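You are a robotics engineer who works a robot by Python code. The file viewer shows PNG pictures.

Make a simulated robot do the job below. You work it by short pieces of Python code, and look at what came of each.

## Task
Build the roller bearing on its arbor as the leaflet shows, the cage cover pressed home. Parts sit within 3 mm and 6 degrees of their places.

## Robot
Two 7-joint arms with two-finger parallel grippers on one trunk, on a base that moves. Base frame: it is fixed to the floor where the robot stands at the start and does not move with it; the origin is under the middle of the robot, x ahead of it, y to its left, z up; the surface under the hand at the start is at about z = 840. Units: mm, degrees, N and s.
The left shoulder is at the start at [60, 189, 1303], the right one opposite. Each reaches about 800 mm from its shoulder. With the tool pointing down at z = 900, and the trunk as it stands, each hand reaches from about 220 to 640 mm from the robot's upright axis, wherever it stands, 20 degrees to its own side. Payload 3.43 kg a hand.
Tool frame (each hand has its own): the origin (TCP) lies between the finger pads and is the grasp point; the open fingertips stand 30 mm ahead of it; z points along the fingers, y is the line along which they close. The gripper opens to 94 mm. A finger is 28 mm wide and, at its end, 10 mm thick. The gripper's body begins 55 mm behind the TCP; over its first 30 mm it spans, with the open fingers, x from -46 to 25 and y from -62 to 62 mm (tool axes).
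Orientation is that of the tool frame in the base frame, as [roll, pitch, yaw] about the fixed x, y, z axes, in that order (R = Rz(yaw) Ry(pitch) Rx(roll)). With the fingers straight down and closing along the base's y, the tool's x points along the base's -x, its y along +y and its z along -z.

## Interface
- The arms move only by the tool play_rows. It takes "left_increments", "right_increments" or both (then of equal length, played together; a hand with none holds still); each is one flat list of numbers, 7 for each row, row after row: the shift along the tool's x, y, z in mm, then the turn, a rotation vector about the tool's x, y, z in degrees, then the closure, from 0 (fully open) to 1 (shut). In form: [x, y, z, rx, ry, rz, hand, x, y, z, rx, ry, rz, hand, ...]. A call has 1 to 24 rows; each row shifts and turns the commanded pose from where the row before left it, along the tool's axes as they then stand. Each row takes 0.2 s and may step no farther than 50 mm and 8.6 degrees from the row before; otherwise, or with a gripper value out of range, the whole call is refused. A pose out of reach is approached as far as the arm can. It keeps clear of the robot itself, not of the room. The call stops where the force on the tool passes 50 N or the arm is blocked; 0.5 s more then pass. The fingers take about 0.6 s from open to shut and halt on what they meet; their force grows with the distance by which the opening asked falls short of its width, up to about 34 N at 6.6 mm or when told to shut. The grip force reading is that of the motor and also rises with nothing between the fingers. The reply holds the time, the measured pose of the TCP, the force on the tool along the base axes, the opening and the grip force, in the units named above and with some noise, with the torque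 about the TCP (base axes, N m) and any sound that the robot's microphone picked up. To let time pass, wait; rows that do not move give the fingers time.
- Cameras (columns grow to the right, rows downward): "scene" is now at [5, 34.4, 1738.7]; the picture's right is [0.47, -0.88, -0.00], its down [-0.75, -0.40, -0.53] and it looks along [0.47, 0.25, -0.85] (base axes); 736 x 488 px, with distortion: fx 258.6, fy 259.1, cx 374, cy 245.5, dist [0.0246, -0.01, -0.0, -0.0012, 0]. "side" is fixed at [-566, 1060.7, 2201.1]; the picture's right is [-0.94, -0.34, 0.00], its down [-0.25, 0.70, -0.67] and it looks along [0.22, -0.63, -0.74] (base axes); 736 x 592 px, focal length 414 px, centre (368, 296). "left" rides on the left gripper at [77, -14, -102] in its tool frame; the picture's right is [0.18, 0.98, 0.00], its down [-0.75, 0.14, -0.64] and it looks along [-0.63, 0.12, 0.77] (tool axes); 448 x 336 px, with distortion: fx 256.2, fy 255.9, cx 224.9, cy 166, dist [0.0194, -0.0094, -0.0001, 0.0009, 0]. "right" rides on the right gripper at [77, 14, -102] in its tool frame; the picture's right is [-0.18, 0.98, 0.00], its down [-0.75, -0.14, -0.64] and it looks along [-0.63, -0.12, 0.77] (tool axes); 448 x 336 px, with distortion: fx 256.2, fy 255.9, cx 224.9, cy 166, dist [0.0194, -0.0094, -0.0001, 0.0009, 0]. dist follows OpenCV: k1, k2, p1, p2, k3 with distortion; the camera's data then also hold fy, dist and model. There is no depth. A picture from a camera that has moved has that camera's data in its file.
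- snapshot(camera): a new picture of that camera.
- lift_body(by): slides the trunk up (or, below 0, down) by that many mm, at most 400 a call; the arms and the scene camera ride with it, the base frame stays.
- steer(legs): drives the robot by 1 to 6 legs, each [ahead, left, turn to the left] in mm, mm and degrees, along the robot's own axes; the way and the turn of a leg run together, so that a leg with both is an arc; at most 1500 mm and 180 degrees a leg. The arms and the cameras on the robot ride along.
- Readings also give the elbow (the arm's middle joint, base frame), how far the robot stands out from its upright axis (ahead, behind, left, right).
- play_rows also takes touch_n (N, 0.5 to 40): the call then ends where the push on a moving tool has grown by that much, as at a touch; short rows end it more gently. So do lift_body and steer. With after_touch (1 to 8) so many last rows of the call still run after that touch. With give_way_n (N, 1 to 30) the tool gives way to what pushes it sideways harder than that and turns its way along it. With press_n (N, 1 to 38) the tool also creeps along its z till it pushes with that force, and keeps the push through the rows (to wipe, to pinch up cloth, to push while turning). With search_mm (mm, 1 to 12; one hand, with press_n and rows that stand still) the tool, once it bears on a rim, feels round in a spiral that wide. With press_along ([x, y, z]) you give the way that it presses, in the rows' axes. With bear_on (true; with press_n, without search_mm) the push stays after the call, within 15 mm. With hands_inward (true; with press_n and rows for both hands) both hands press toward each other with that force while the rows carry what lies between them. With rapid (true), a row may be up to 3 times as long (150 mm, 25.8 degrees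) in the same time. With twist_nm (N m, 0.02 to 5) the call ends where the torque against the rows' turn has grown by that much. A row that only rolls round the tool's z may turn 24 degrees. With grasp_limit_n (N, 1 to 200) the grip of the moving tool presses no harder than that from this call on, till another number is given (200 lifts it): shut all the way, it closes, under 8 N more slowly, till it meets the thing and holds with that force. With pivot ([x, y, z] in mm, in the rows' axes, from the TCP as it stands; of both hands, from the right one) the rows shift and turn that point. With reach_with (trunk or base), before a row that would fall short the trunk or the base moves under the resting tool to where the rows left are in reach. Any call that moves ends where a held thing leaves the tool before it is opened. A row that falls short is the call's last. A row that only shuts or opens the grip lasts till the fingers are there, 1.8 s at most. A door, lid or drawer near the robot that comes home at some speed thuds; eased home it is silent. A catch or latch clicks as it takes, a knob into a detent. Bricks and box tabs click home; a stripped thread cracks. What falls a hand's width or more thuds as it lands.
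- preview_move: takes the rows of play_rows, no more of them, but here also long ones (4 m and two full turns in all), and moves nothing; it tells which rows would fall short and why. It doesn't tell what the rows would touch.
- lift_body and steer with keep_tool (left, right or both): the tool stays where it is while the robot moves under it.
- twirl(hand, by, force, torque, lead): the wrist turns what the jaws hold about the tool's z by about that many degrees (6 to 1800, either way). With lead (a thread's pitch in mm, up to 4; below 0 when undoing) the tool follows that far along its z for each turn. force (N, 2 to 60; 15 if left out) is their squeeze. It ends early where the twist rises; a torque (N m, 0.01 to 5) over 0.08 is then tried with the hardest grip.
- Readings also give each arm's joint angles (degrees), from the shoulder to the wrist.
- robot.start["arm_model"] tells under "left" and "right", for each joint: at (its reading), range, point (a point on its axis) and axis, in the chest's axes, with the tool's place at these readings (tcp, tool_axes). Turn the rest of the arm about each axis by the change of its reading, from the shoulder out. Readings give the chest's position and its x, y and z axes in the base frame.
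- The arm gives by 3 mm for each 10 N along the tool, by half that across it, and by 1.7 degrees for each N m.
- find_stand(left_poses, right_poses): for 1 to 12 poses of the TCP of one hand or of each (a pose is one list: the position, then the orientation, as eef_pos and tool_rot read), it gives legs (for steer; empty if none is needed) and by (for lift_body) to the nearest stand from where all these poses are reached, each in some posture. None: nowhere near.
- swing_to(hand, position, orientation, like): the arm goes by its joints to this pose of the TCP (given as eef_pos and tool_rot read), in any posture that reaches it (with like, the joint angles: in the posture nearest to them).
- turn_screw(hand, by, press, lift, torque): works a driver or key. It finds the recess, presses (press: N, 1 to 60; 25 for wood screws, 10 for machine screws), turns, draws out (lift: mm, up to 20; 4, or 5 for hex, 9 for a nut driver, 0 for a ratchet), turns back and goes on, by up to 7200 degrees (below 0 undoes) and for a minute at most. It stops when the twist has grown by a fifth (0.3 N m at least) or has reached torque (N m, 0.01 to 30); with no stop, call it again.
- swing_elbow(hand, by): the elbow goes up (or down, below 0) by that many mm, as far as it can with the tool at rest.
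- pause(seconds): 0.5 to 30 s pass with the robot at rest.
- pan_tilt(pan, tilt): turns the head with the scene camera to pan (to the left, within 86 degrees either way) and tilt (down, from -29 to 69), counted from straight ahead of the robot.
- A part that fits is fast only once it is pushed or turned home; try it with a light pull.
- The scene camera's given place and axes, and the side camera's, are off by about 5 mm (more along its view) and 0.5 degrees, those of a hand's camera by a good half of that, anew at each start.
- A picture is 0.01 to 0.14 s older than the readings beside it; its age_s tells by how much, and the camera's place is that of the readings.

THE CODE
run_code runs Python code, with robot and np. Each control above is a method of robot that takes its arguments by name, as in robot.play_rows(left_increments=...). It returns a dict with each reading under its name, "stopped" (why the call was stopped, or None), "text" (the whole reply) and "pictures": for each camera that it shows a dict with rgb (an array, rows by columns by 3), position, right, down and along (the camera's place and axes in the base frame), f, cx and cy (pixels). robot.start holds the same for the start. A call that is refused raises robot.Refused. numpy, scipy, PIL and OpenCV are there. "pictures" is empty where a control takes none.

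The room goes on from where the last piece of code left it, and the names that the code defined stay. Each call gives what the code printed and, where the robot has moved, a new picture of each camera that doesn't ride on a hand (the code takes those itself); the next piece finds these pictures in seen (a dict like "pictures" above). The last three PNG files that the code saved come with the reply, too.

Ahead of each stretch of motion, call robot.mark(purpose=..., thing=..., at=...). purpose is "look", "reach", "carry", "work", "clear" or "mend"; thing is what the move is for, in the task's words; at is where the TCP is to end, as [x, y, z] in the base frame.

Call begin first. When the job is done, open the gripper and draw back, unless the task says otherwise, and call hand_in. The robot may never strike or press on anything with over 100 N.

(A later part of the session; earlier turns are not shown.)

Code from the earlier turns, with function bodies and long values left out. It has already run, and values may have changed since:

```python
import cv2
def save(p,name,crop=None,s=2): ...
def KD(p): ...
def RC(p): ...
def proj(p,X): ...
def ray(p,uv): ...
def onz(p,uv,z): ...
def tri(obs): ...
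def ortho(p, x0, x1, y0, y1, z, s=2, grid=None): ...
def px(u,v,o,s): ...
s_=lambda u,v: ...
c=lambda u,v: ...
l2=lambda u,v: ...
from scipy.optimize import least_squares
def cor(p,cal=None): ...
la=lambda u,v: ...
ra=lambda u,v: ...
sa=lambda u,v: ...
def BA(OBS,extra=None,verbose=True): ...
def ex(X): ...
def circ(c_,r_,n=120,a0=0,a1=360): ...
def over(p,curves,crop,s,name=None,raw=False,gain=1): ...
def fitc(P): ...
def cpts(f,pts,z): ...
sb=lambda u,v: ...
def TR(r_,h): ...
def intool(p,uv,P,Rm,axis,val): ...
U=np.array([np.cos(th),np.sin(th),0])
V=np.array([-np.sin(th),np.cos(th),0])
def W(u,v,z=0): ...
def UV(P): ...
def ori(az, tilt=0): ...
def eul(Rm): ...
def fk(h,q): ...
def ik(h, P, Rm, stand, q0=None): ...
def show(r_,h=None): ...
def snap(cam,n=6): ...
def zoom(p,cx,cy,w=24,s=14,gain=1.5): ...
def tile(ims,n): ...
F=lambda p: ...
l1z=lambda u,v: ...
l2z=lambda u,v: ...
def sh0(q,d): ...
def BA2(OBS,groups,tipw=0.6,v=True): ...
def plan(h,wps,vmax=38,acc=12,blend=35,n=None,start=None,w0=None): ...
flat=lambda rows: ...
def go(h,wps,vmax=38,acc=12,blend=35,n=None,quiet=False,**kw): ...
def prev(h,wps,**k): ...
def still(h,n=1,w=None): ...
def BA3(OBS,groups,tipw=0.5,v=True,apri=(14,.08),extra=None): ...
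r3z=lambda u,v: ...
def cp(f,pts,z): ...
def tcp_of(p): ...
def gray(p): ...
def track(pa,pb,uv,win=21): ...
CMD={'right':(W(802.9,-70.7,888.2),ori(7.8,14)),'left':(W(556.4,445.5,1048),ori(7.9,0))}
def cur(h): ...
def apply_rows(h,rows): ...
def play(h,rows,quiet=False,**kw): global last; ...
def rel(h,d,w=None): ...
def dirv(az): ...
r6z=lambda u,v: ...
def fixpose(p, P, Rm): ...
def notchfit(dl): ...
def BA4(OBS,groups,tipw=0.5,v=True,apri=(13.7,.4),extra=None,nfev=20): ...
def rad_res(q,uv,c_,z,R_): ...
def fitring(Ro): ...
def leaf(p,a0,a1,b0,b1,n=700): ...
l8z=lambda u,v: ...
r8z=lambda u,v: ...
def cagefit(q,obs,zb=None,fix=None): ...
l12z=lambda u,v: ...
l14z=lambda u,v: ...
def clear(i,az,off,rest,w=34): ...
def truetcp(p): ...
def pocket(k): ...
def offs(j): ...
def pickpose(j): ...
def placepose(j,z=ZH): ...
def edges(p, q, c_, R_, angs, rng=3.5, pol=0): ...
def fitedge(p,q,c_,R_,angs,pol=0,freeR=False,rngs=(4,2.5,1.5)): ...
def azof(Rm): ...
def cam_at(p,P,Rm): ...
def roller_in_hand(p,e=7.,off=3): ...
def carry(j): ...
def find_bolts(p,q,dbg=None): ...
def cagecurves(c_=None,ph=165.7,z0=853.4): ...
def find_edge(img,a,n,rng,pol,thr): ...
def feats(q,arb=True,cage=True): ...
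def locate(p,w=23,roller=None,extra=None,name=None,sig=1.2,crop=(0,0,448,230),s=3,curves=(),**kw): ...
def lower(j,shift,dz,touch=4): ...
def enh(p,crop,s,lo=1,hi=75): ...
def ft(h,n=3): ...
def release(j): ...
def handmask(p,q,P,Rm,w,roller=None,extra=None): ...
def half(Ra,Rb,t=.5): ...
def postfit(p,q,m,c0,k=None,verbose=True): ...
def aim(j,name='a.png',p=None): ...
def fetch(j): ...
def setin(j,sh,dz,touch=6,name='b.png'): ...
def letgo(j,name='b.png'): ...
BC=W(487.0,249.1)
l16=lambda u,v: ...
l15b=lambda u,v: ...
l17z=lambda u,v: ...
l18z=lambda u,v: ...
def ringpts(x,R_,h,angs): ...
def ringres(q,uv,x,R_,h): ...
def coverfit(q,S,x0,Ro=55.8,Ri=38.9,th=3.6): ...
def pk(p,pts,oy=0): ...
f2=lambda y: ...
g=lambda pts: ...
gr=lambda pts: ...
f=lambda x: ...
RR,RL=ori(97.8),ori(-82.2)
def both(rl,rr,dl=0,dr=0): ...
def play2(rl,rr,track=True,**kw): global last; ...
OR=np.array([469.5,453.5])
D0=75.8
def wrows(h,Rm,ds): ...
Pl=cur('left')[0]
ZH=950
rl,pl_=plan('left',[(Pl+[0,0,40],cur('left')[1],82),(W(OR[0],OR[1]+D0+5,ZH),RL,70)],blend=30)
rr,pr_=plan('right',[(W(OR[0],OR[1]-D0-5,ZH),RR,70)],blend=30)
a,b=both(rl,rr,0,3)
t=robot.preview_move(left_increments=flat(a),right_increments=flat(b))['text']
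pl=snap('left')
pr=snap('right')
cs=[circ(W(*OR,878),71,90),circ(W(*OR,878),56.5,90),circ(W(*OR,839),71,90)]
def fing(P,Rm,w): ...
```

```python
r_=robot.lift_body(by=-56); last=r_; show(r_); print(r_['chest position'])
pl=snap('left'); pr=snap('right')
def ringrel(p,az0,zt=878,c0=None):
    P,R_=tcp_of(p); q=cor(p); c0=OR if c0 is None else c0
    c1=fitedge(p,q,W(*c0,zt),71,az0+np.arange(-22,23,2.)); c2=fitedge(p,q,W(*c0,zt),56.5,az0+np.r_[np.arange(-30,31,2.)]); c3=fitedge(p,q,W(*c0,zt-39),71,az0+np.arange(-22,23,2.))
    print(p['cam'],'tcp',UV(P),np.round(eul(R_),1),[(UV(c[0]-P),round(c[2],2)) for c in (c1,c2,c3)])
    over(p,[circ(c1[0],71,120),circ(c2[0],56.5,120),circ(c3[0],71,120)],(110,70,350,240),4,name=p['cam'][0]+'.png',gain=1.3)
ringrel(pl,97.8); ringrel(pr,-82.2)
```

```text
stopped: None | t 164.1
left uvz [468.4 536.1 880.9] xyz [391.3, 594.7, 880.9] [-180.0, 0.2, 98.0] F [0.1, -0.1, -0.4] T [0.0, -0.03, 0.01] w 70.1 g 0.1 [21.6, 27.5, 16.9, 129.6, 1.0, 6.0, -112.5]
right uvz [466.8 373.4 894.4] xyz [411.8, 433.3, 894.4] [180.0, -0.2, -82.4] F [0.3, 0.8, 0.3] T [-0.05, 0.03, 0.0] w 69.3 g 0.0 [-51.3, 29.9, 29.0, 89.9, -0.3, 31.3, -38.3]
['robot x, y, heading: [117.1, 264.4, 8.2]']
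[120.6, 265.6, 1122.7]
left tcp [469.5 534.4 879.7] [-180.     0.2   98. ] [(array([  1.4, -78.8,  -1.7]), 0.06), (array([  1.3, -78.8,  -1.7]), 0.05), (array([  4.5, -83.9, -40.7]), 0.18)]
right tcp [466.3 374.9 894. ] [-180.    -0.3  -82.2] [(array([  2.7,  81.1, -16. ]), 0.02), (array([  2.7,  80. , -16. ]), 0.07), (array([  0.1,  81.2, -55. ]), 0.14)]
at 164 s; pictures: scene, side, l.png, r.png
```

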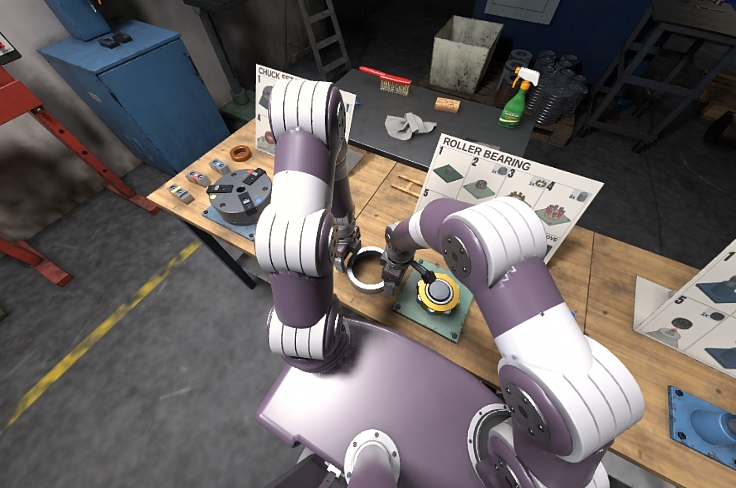

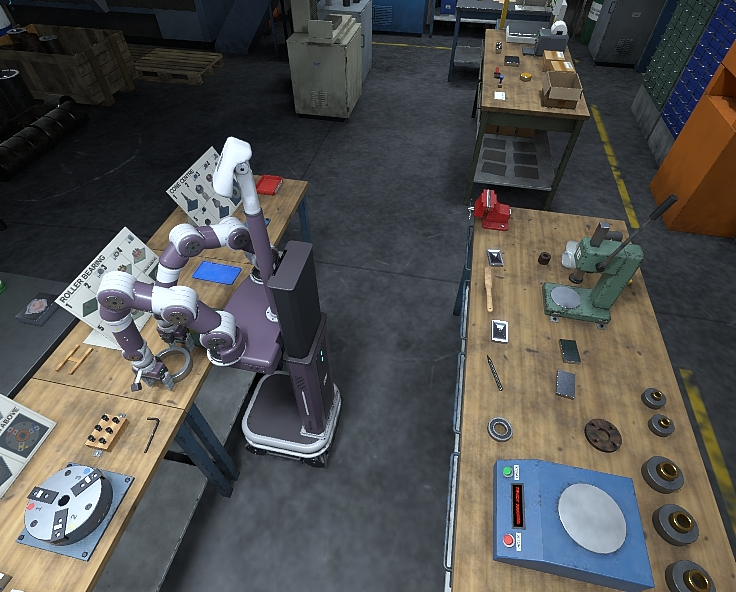

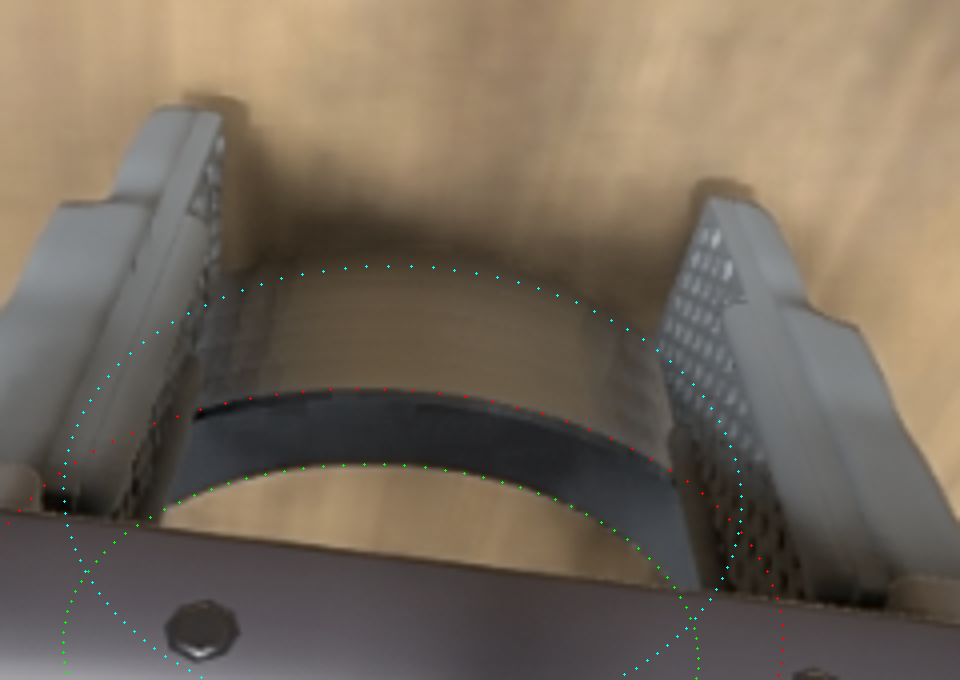

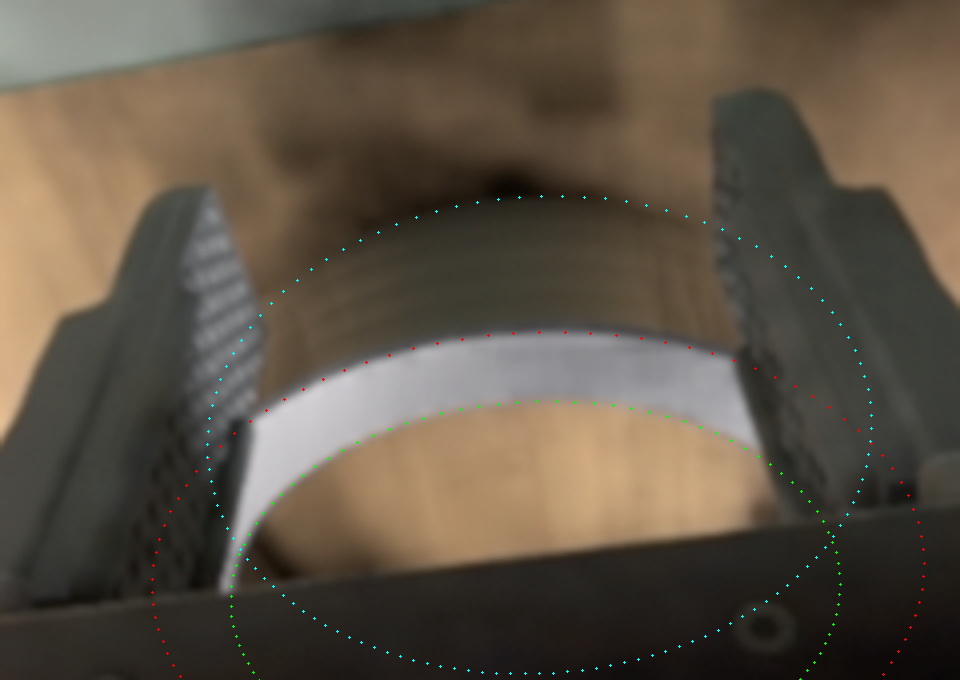

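```python
CMD['left']=(W(469,535,881),RL); CMD['right']=(W(466.7,373.5,893.8),RR)
def rows_d(h,d,fr,w=70):
    Rm=RL if h=='left' else RR
    return [list(Rm.T@(W(*d)*f))+[0,0,0,1-w/94] for f in fr]
fr=[.3,.45,.25]
a=rows_d('left',(1.3,-2.5,-6),fr); b=rows_d('right',(2.7,4.0,-18.8),fr)
r_=play2(a,b)
robot.mark(purpose='reach',thing='outer ring',at=[float(x) for x in W(470,529.5,875)])
PIV=[-75.8,0,0]
r_=play2(still('left',6,70),still('right',6,70),track=False,hands_inward=True,press_n=25,pivot=PIV)
print(r_['text'])
pl=snap('left'); pr=snap('right'); ringrel(pl,97.8); ringrel(pr,-82.2)
```

```text
stopped: None | t 165.8
left uvz [470.3 531.4 874. ] xyz [393.8, 590.3, 874.0] [-180.0, 0.2, 98.0] F [-0.3, 0.1, -0.1] T [0.0, 0.07, 0.0] w 70.1 g 0.0 [20.7, 28.5, 17.3, 129.0, 1.2, 5.1, -111.8]
right uvz [470.7 375.7 875.3] xyz [415.4, 436.1, 875.3] [180.0, -0.2, -82.4] F [-0.3, 0.4, 0.3] T [0.0, 0.01, 0.0] w 69.3 g 0.0 [-51.3, 33.1, 29.5, 87.8, -0.3, 29.8, -38.3]
["left joints allow a turn about the tool's z of: [60.0, -290.0]", "right joints allow a turn about the tool's z of: [210.0, -130.0]", 'robot x, y, heading: [117.1, 264.4, 8.2]']
stopped: None | t 167.1
left uvz [470.3 531.2 875.3] xyz [393.9, 590.1, 875.3] [180.0, -0.1, 97.7] F [-5.63, 22.58, -0.59] T [0.16, 0.17, -0.24] w 70.8 g 3.0 [20.0, 28.5, 17.4, 129.3, -1.3, 4.6, -109.0]
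right uvz [468.4 377.1 875.4] xyz [412.9, 437.2, 875.4] [179.9, -0.6, -82.7] F [4.58, -20.28, 4.35] T [0.09, -0.14, -0.16] w 71.0 g 2.9 [-51.5, 33.3, 29.3, 87.5, -0.4, 30.3, -37.7]
["left joints allow a turn about the tool's z of: [60.0, -300.0]", "right joints allow a turn about the tool's z of: [210.0, -130.0]", 'robot x, y, heading: [117.1, 264.4, 8.2]']
clock: 167.1
left_eef_pos: [393.9, 590.1, 875.3]
left_tool_rot: [180.0, -0.1, 97.7]
left_wrist_force: [-6.6, 26.5, -0.6]
left_mean force: [-5.63, 22.58, -0.59]
left_ft_torque: [0.16, 0.17, -0.24]
left_width: 70.8
left_finger_force: 3.0
left_joint angles: [20.0, 28.5, 17.4, 129.3, -1.3, 4.6, -109.0]
left_elbow: [342.5, 560.7, 1346.6]
right_eef_pos: [412.9, 437.2, 875.4]
right_tool_rot: [179.9, -0.6, -82.7]
right_wrist_force: [3.6, -23.0, 5.5]
right_mean force: [4.58, -20.28, 4.35]
right_ft_torque: [0.09, -0.14, -0.16]
right_width: 71.0
right_finger_force: 2.9
right_joint angles: [-51.5, 33.3, 29.3, 87.5, -0.4, 30.3, -37.7]
right_elbow: [330.7, 297.3, 1298.4]
left joints allow a turn about the tool's z of: [60.0, -300.0]
right joints allow a turn about the tool's z of: [210.0, -130.0]
trunk travel left (down, up): [-694.0, 296.0]
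robot x, y, heading: [117.1, 264.4, 8.2]
stands out: [369.0, 265.0, 388.0, 279.0]
chest position: [120.3, 266.1, 1122.7]
chest axes: [[0.9905, 0.1372, -0.0008], [-0.1372, 0.9905, -0.0017], [0.0005, 0.0018, 1.0]]
head pan, tilt: [28.2, 57.7]
left tcp [469.6 528.1 873.5] [179.8   0.   97.5] [(array([ -0.8, -73.3,   4.5]), 0.04), (array([ -0.9, -73.4,   4.5]), 0.05), (array([  1. , -75.5, -34.5]), 0.11)]
right tcp [468.4 379.4 875.3] [179.9  -0.6 -82.7] [(array([ 1. , 76.9,  2.7]), 0.04), (array([ 0.6, 75.5,  2.7]), 0.05), (array([  1.3,  76.8, -36.3]), 0.1)]
at 167 s; pictures: scene, side, l.png, r.png
```

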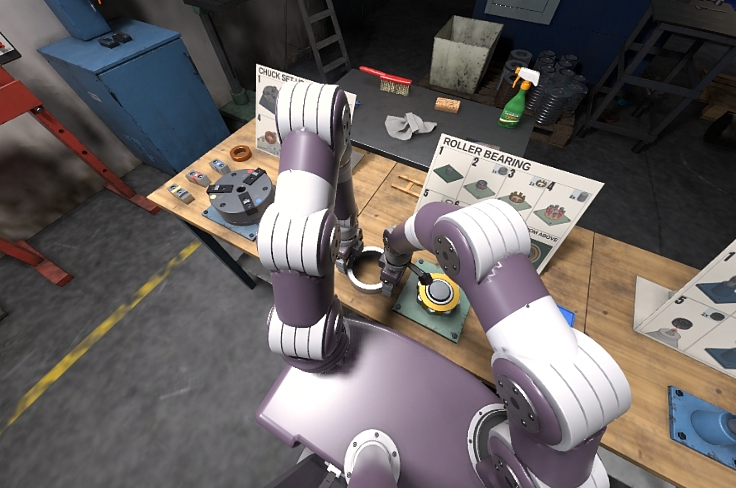

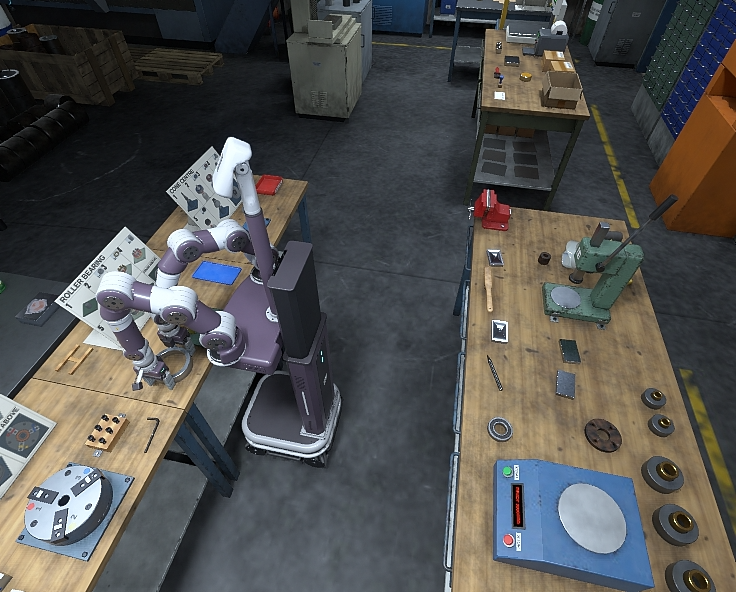

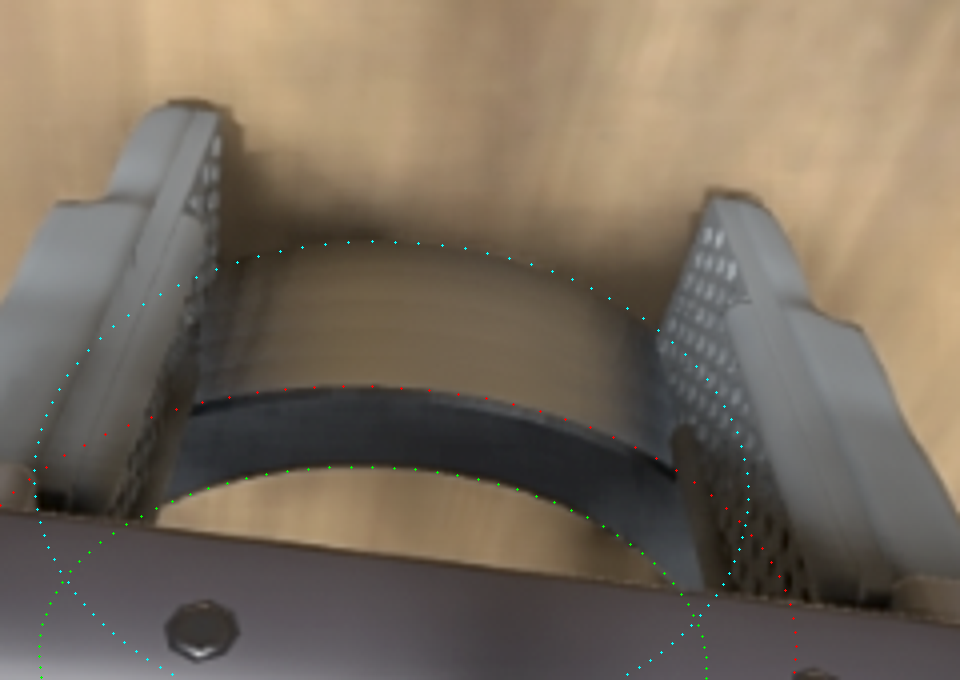

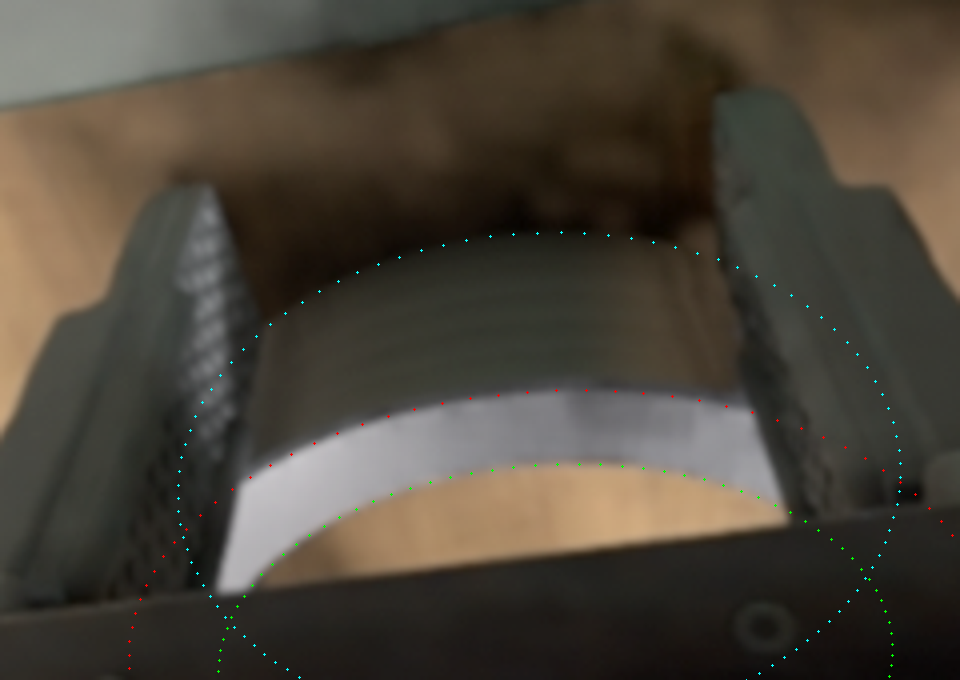

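```python
plg,prg=pl,pr
def mv2(ds,press=26,**kw):
    a=[list(RL.T@W(*d))+[0,0,0,1-70/94] for d in ds]; b=[list(RR.T@W(*d))+[0,0,0,1-70/94] for d in ds]
    r_=play2(a,b,track=False,hands_inward=True,press_n=press,pivot=PIV,**kw)
    fl=np.array(r_.get('left_mean force',r_['left_wrist_force'])); fr_=np.array(r_.get('right_mean force',r_['right_wrist_force']))
    print('FL',UV(fl),'FR',UV(fr_),'sum',UV(fl+fr_),'mid',UV((np.array(r_['left_eef_pos'])+np.array(r_['right_eef_pos']))/2)); return r_
robot.mark(purpose='carry',thing='outer ring',at=[float(x) for x in W(487.3,325.3,889)])
r_=mv2([(0,0,3),(0,0,6),(0,0,6),(0,0,3)])
pl=snap('left'); pr=snap('right')
def blend2(p0,p1,name,crop=(110,70,350,240),s=4):
    g0=cv2.cvtColor(p0['rgb'],cv2.COLOR_RGB2GRAY); g1=cv2.cvtColor(p1['rgb'],cv2.COLOR_RGB2GRAY); save(np.dstack([g0,g1,g1]),name,crop,s)
blend2(plg,pl,'l.png'); blend2(prg,pr,'r.png')
```

```text
stopped: None | t 168.4
left uvz [469.5 529.  891.1] xyz [393.4, 587.8, 891.1] [-180.0, -0.4, 97.4] F [-7.0, 26.6, -9.4] T [0.46, 0.07, -0.32] w 71.3 g 3.9 [19.7, 25.6, 16.4, 130.7, -3.6, 7.0, -106.6]
right uvz [468.  376.8 888.5] xyz [412.5, 436.8, 888.5] [179.6, -0.8, -82.9] F [6.6, -26.3, -2.8] T [0.07, -0.02, -0.23] w 71.1 g 4.1 [-51.6, 31.4, 28.7, 88.4, -0.5, 32.3, -37.3]
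["left joints allow a turn about the tool's z of: [60.0, -280.0]", "right joints allow a turn about the tool's z of: [210.0, -130.0]", 'robot x, y, heading: [117.1, 264.4, 8.2]']
FL [-3.3 27.3 -9.4] FR [  3.  -27.   -2.8] sum [ -0.4   0.4 -12.2] mid [468.7 452.9 889.8]
at 168 s; pictures: scene, side, l.png, r.png
```

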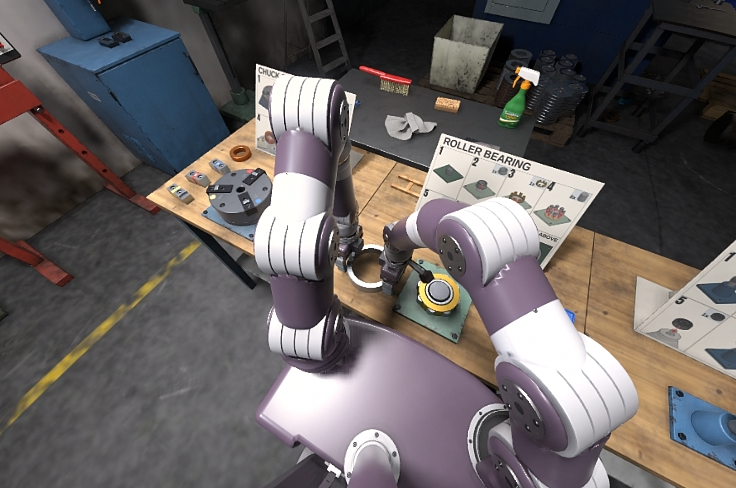

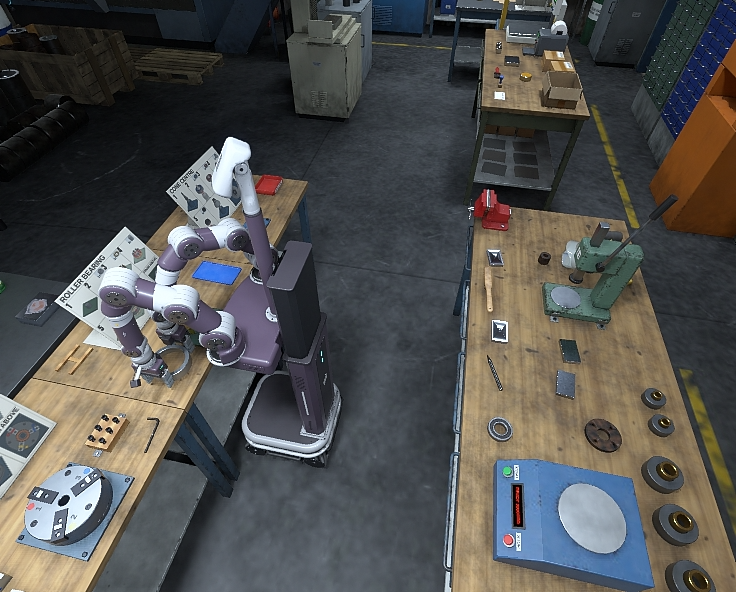

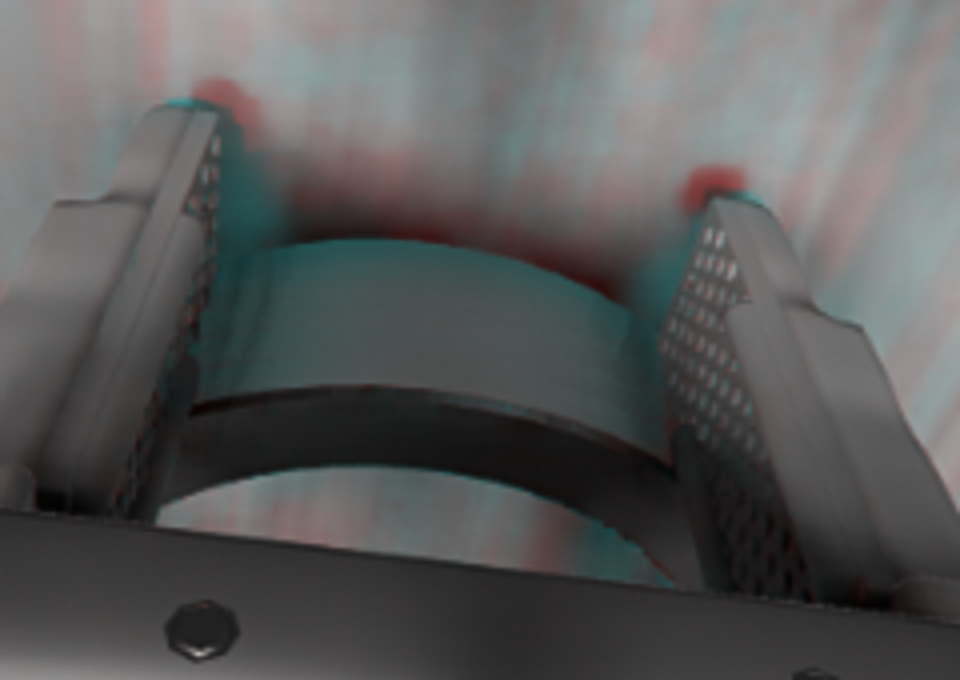

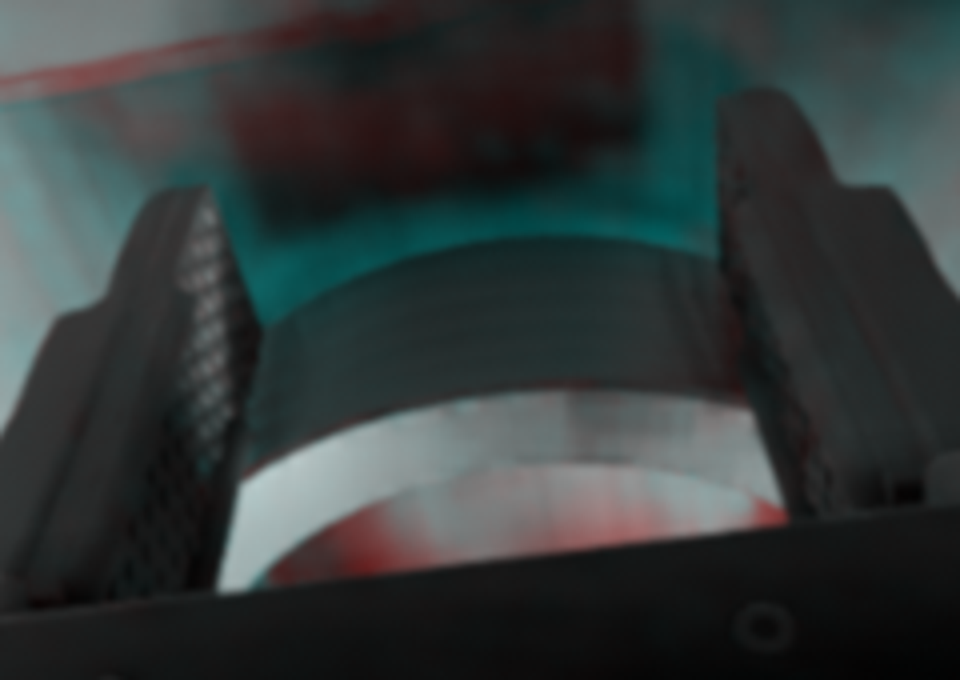

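```python
P0=cur('left')[0]
_,ps_=plan('left',[(P0+W(0,0,55),None,70),(P0+W(18.2,-204.2,55),None,70)],vmax=28,acc=8,blend=28)
pp=np.array([P0]+[p[0] for p in ps_]); ds=[(d[:2]@U[:2],d[:2]@V[:2],d[2]) for d in np.diff(pp,axis=0)]
print(np.round(np.cumsum(ds,0),1))
a=[list(RL.T@W(*d))+[0,0,0,1-70/94] for d in ds]; b=[list(RR.T@W(*d))+[0,0,0,1-70/94] for d in ds]
t=robot.preview_move(left_increments=flat(a),right_increments=flat(b))['text']; print(t); assert 'every row' in t
r_=mv2(ds)
pl=snap('left'); pr=snap('right')
save(pl,'l.png',crop=(0,0,448,260),s=2.5); save(pr,'r.png',crop=(0,0,448,260),s=2.5)
psn=snap('scene'); save(psn,'s.png',crop=(380,240,500,350),s=8)
```

```text
[[   0.     0.     7.9]
 [   0.     0.    23.8]
 [   0.5   -5.4   46.4]
 [   2.7  -30.6   55. ]
 [   5.2  -58.2   55. ]
 [   7.7  -85.9   55. ]
 [  10.1 -113.5   55. ]
 [  12.6 -141.1   55. ]
 [  14.8 -166.3   55. ]
 [  16.5 -185.3   55. ]
 [  17.6 -197.9   55. ]
 [  18.2 -204.2   55. ]]
every row is in reach
stopped: None | t 171.3
left uvz [489.6 317.2 952.3] xyz [442.0, 380.7, 952.3] [179.3, -0.2, 98.5] F [-1.0, 8.6, 10.2] T [0.16, -0.33, 0.25] w 70.4 g 0.3 [-24.0, 19.0, 11.0, 127.3, -1.2, 22.1, -64.4]
right uvz [486.1 186.5 948.3] xyz [456.3, 250.7, 948.3] [-180.0, -0.2, -82.5] F [-0.4, -0.3, 0.1] T [0.01, 0.0, 0.03] w 69.6 g 0.0 [-25.1, 6.8, 33.4, 113.0, -0.3, 26.8, -64.4]
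["left joints allow a turn about the tool's z of: [100.0, -240.0]", "right joints allow a turn about the tool's z of: [230.0, -100.0]", 'robot x, y, heading: [117.1, 264.5, 8.2]']
FL [ 0.2  8.7 10.2] FR [-0.4 -0.2  0.1] sum [-0.3  8.4 10.3] mid [487.8 251.8 950.3]
at 171 s; pictures: scene, side, l.png, r.png, s.png
```

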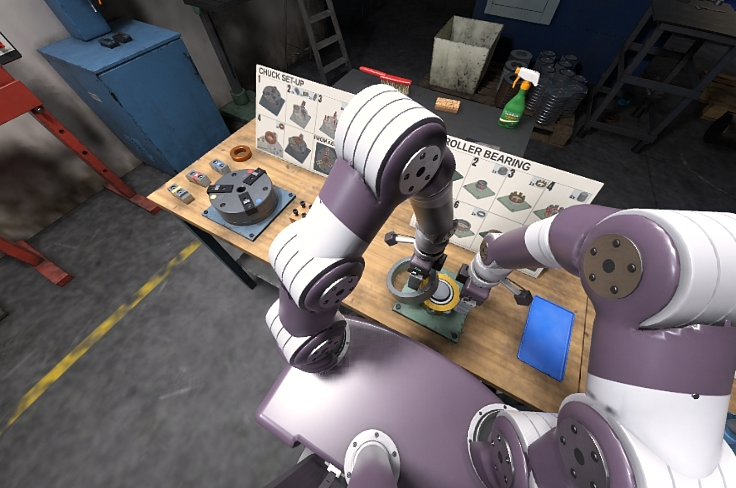

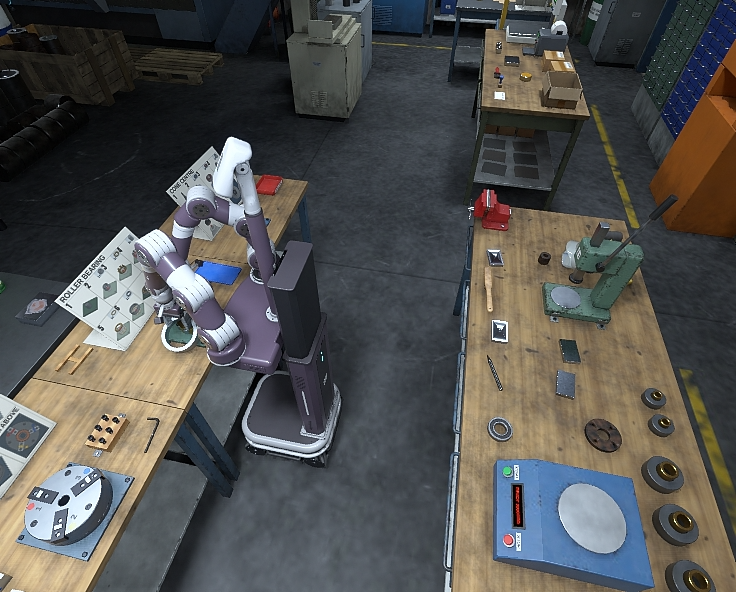

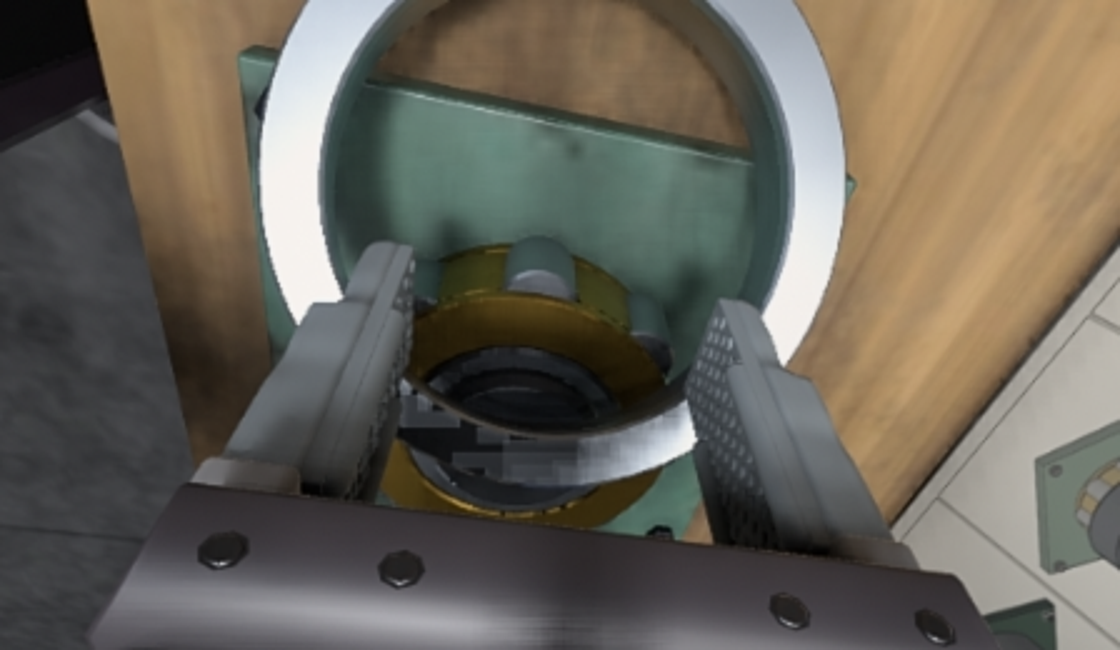

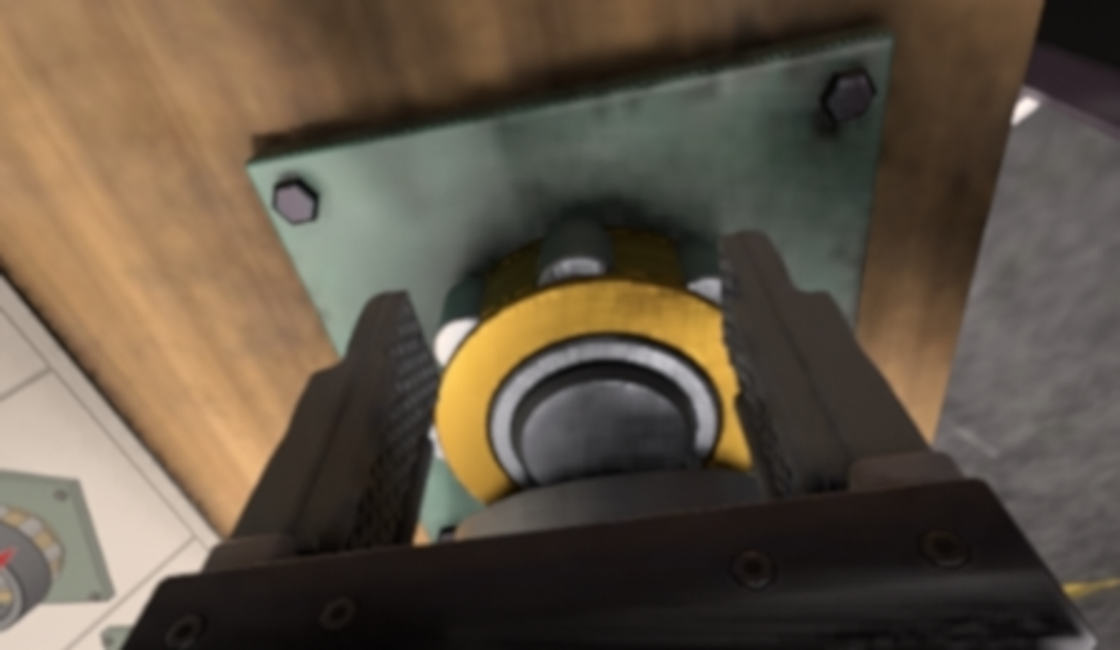

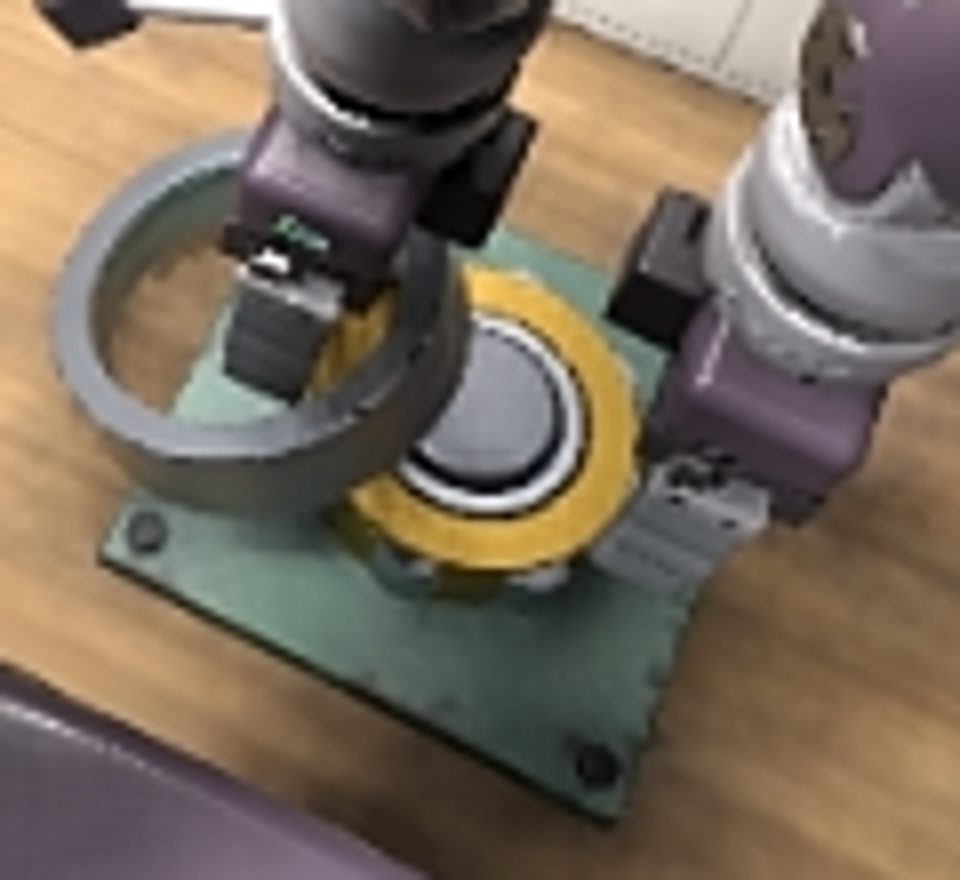

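```python
print(r_['text'])
pl=snap('left',10); pr=snap('right',10); psn=snap('scene',10); psd=snap('side',10)
plm,prm,psnm,psdm=pl,pr,psn,psd
for p in (pl,pr):
    P,R_=tcp_of(p); print(UV(P),np.round(eul(R_),1))
g=lambda p,k:(255*(p['rgb']/255.)**(1/k)).astype(np.uint8)
save(g(pl,1.4),'l.png',crop=(90,0,360,220),s=4); save(g(psd,1.2),'s.png',crop=(140,290,220,370),s=12); save(g(pr,1.7),'r.png',crop=(150,70,340,230),s=5)
```

```text
clock: 171.3
left_eef_pos: [442.0, 380.7, 952.3]
left_tool_rot: [179.3, -0.2, 98.5]
left_wrist_force: [-1.0, 8.6, 10.2]
left_ft_torque: [0.16, -0.33, 0.25]
left_width: 70.4
left_finger_force: 0.3
left_joint angles: [-24.0, 19.0, 11.0, 127.3, -1.2, 22.1, -64.4]
left_elbow: [308.0, 415.2, 1393.1]
right_eef_pos: [456.3, 250.7, 948.3]
right_tool_rot: [-180.0, -0.2, -82.5]
right_wrist_force: [-0.4, -0.3, 0.1]
right_ft_torque: [0.01, 0.0, 0.03]
right_width: 69.6
right_finger_force: 0.0
right_joint angles: [-25.1, 6.8, 33.4, 113.0, -0.3, 26.8, -64.4]
right_elbow: [327.8, 166.5, 1377.5]
left joints allow a turn about the tool's z of: [100.0, -240.0]
right joints allow a turn about the tool's z of: [230.0, -100.0]
trunk travel left (down, up): [-694.0, 296.0]
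robot x, y, heading: [117.1, 264.5, 8.2]
stands out: [386.0, 265.0, 277.0, 275.0]
chest position: [119.6, 267.6, 1122.0]
chest axes: [[0.9905, 0.1373, -0.0005], [-0.1373, 0.9905, -0.0015], [0.0003, 0.0015, 1.0]]
head pan, tilt: [28.2, 57.7]
[489.3 313.9 949.5] [179.3  -0.   98.5]
[486.6 189.  947.7] [-179.9   -0.2  -82.4]
at 171 s; pictures: l.png, s.png, r.png
```

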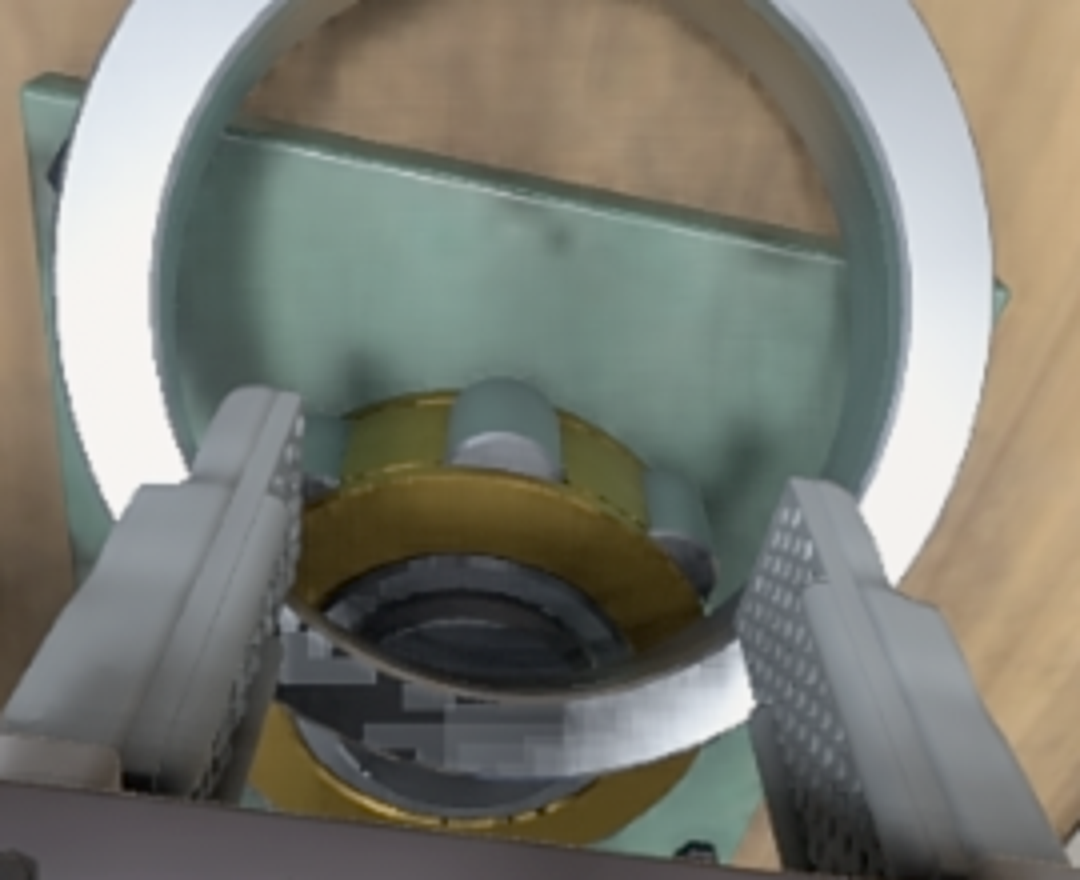

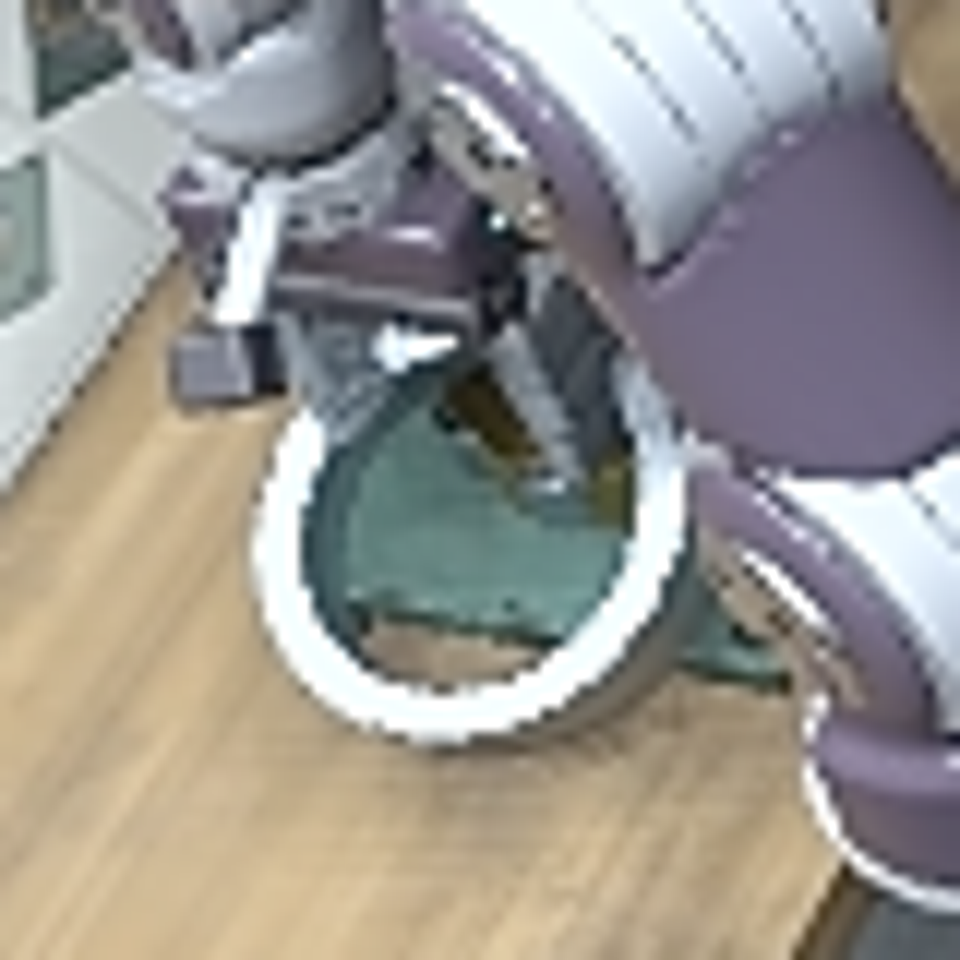

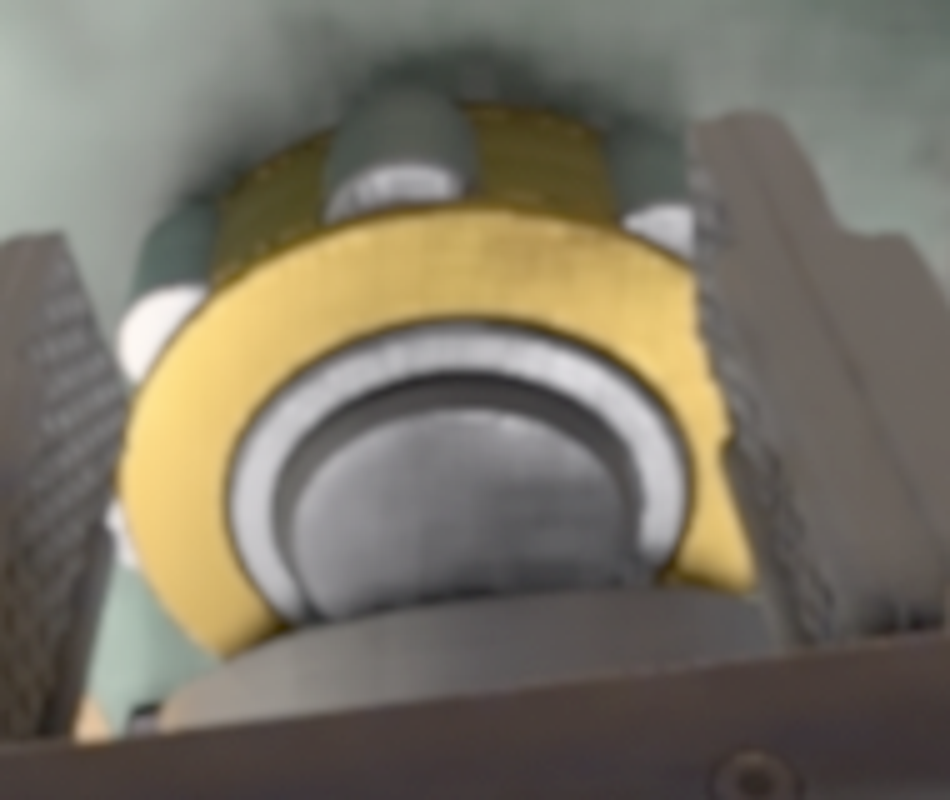

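```python
plm['cmd']=(W(489.6,317.2,952.3),tcp_of(plm)[1]); prm['cmd']=(W(486.1,186.5,948.3),tcp_of(prm)[1])
Pr_,Rr_,qr=locate(prm,w=69.6,name='r.png',crop=(60,0,420,230),s=3)
print('right true',UV(Pr_))
Pl_=(tcp_of(plm)[0]*0.5+plm['cmd'][0]*0.5); Rl_=tcp_of(plm)[1]; ql=cam_at(plm,Pl_,Rl_)
o_=(90,0)
So=[px(u,v,o_,4) for u,v in [(115,0),(80,90),(60,190),(55,280),(63,380),(85,460),(112,520),(915,0),(955,90),(982,190),(995,300),(985,400),(955,490),(905,580),(752,708),(680,748),(600,770),(520,778)]]
Si=[px(u,v,o_,4) for u,v in [(272,0),(215,70),(170,170),(150,290),(160,390),(188,470),(772,0),(835,60),(885,150),(912,280),(900,400),(862,500),(738,642),(660,675),(580,697),(500,700)]]
f=lambda x:np.r_[ringres(ql,So,x,70.6,0),ringres(ql,Si,x,56.8,0)]
for x0 in ([*W(487,333,910),0,20],[*W(487,333,930),0,-10]):
    o=least_squares(f,x0,loss='soft_l1',f_scale=.5); x=o.x; print(UV(x[:3]),x[3:].round(1),np.sqrt(np.mean(o.fun**2)).round(2))
    if x0[-1]==20: XR=x.copy()
A=np.arange(0,360,3.)
def rc(x): return [ringpts(x,71,0,A)[0],ringpts(x,56.5,0,A)[0],ringpts(x,71,-38.5,A)[0],ringpts(x,62.5,-38.5,A)[0]]
plate=np.array([W(487.4+a_,249.5+93.6,853.5) for a_ in np.arange(-93.6,94,3)])
over(dict(ql,rgb=plm['rgb']),rc(XR)+[np.vstack([plate,circ(BC+[0,0,890],55.8,90)])],(90,0,360,220),4,name='l.png',raw=True,gain=1.3)
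over(psnm,rc(XR),(380,240,480,340),9,name='s.png')
b_=ringpts(XR,71,-38.5,A)[0]; print('lowest',UV(b_[b_[:,2].argmin()]),'highest bottom',UV(b_[b_[:,2].argmax()]))
```

```text
{'arb': (28, 0.34), 'cage': (11, -0.26), 'plate0': (15, -0.01), 'plate1': (20, 0.06)} true-cmd [ 1.1  1.7 -1.9] true-pic [ 0.6 -0.8 -1.3]
right true [487.2 188.2 946.4]
[486.5 338.7 907. ] [-0.  26.6] 0.91
[486.5 338.7 907. ] [-0.  26.6] 0.91
lowest [486.5 384.9 840.8] highest bottom [486.5 257.9 904.3]
at 171 s; pictures: r.png, l.png, s.png
```

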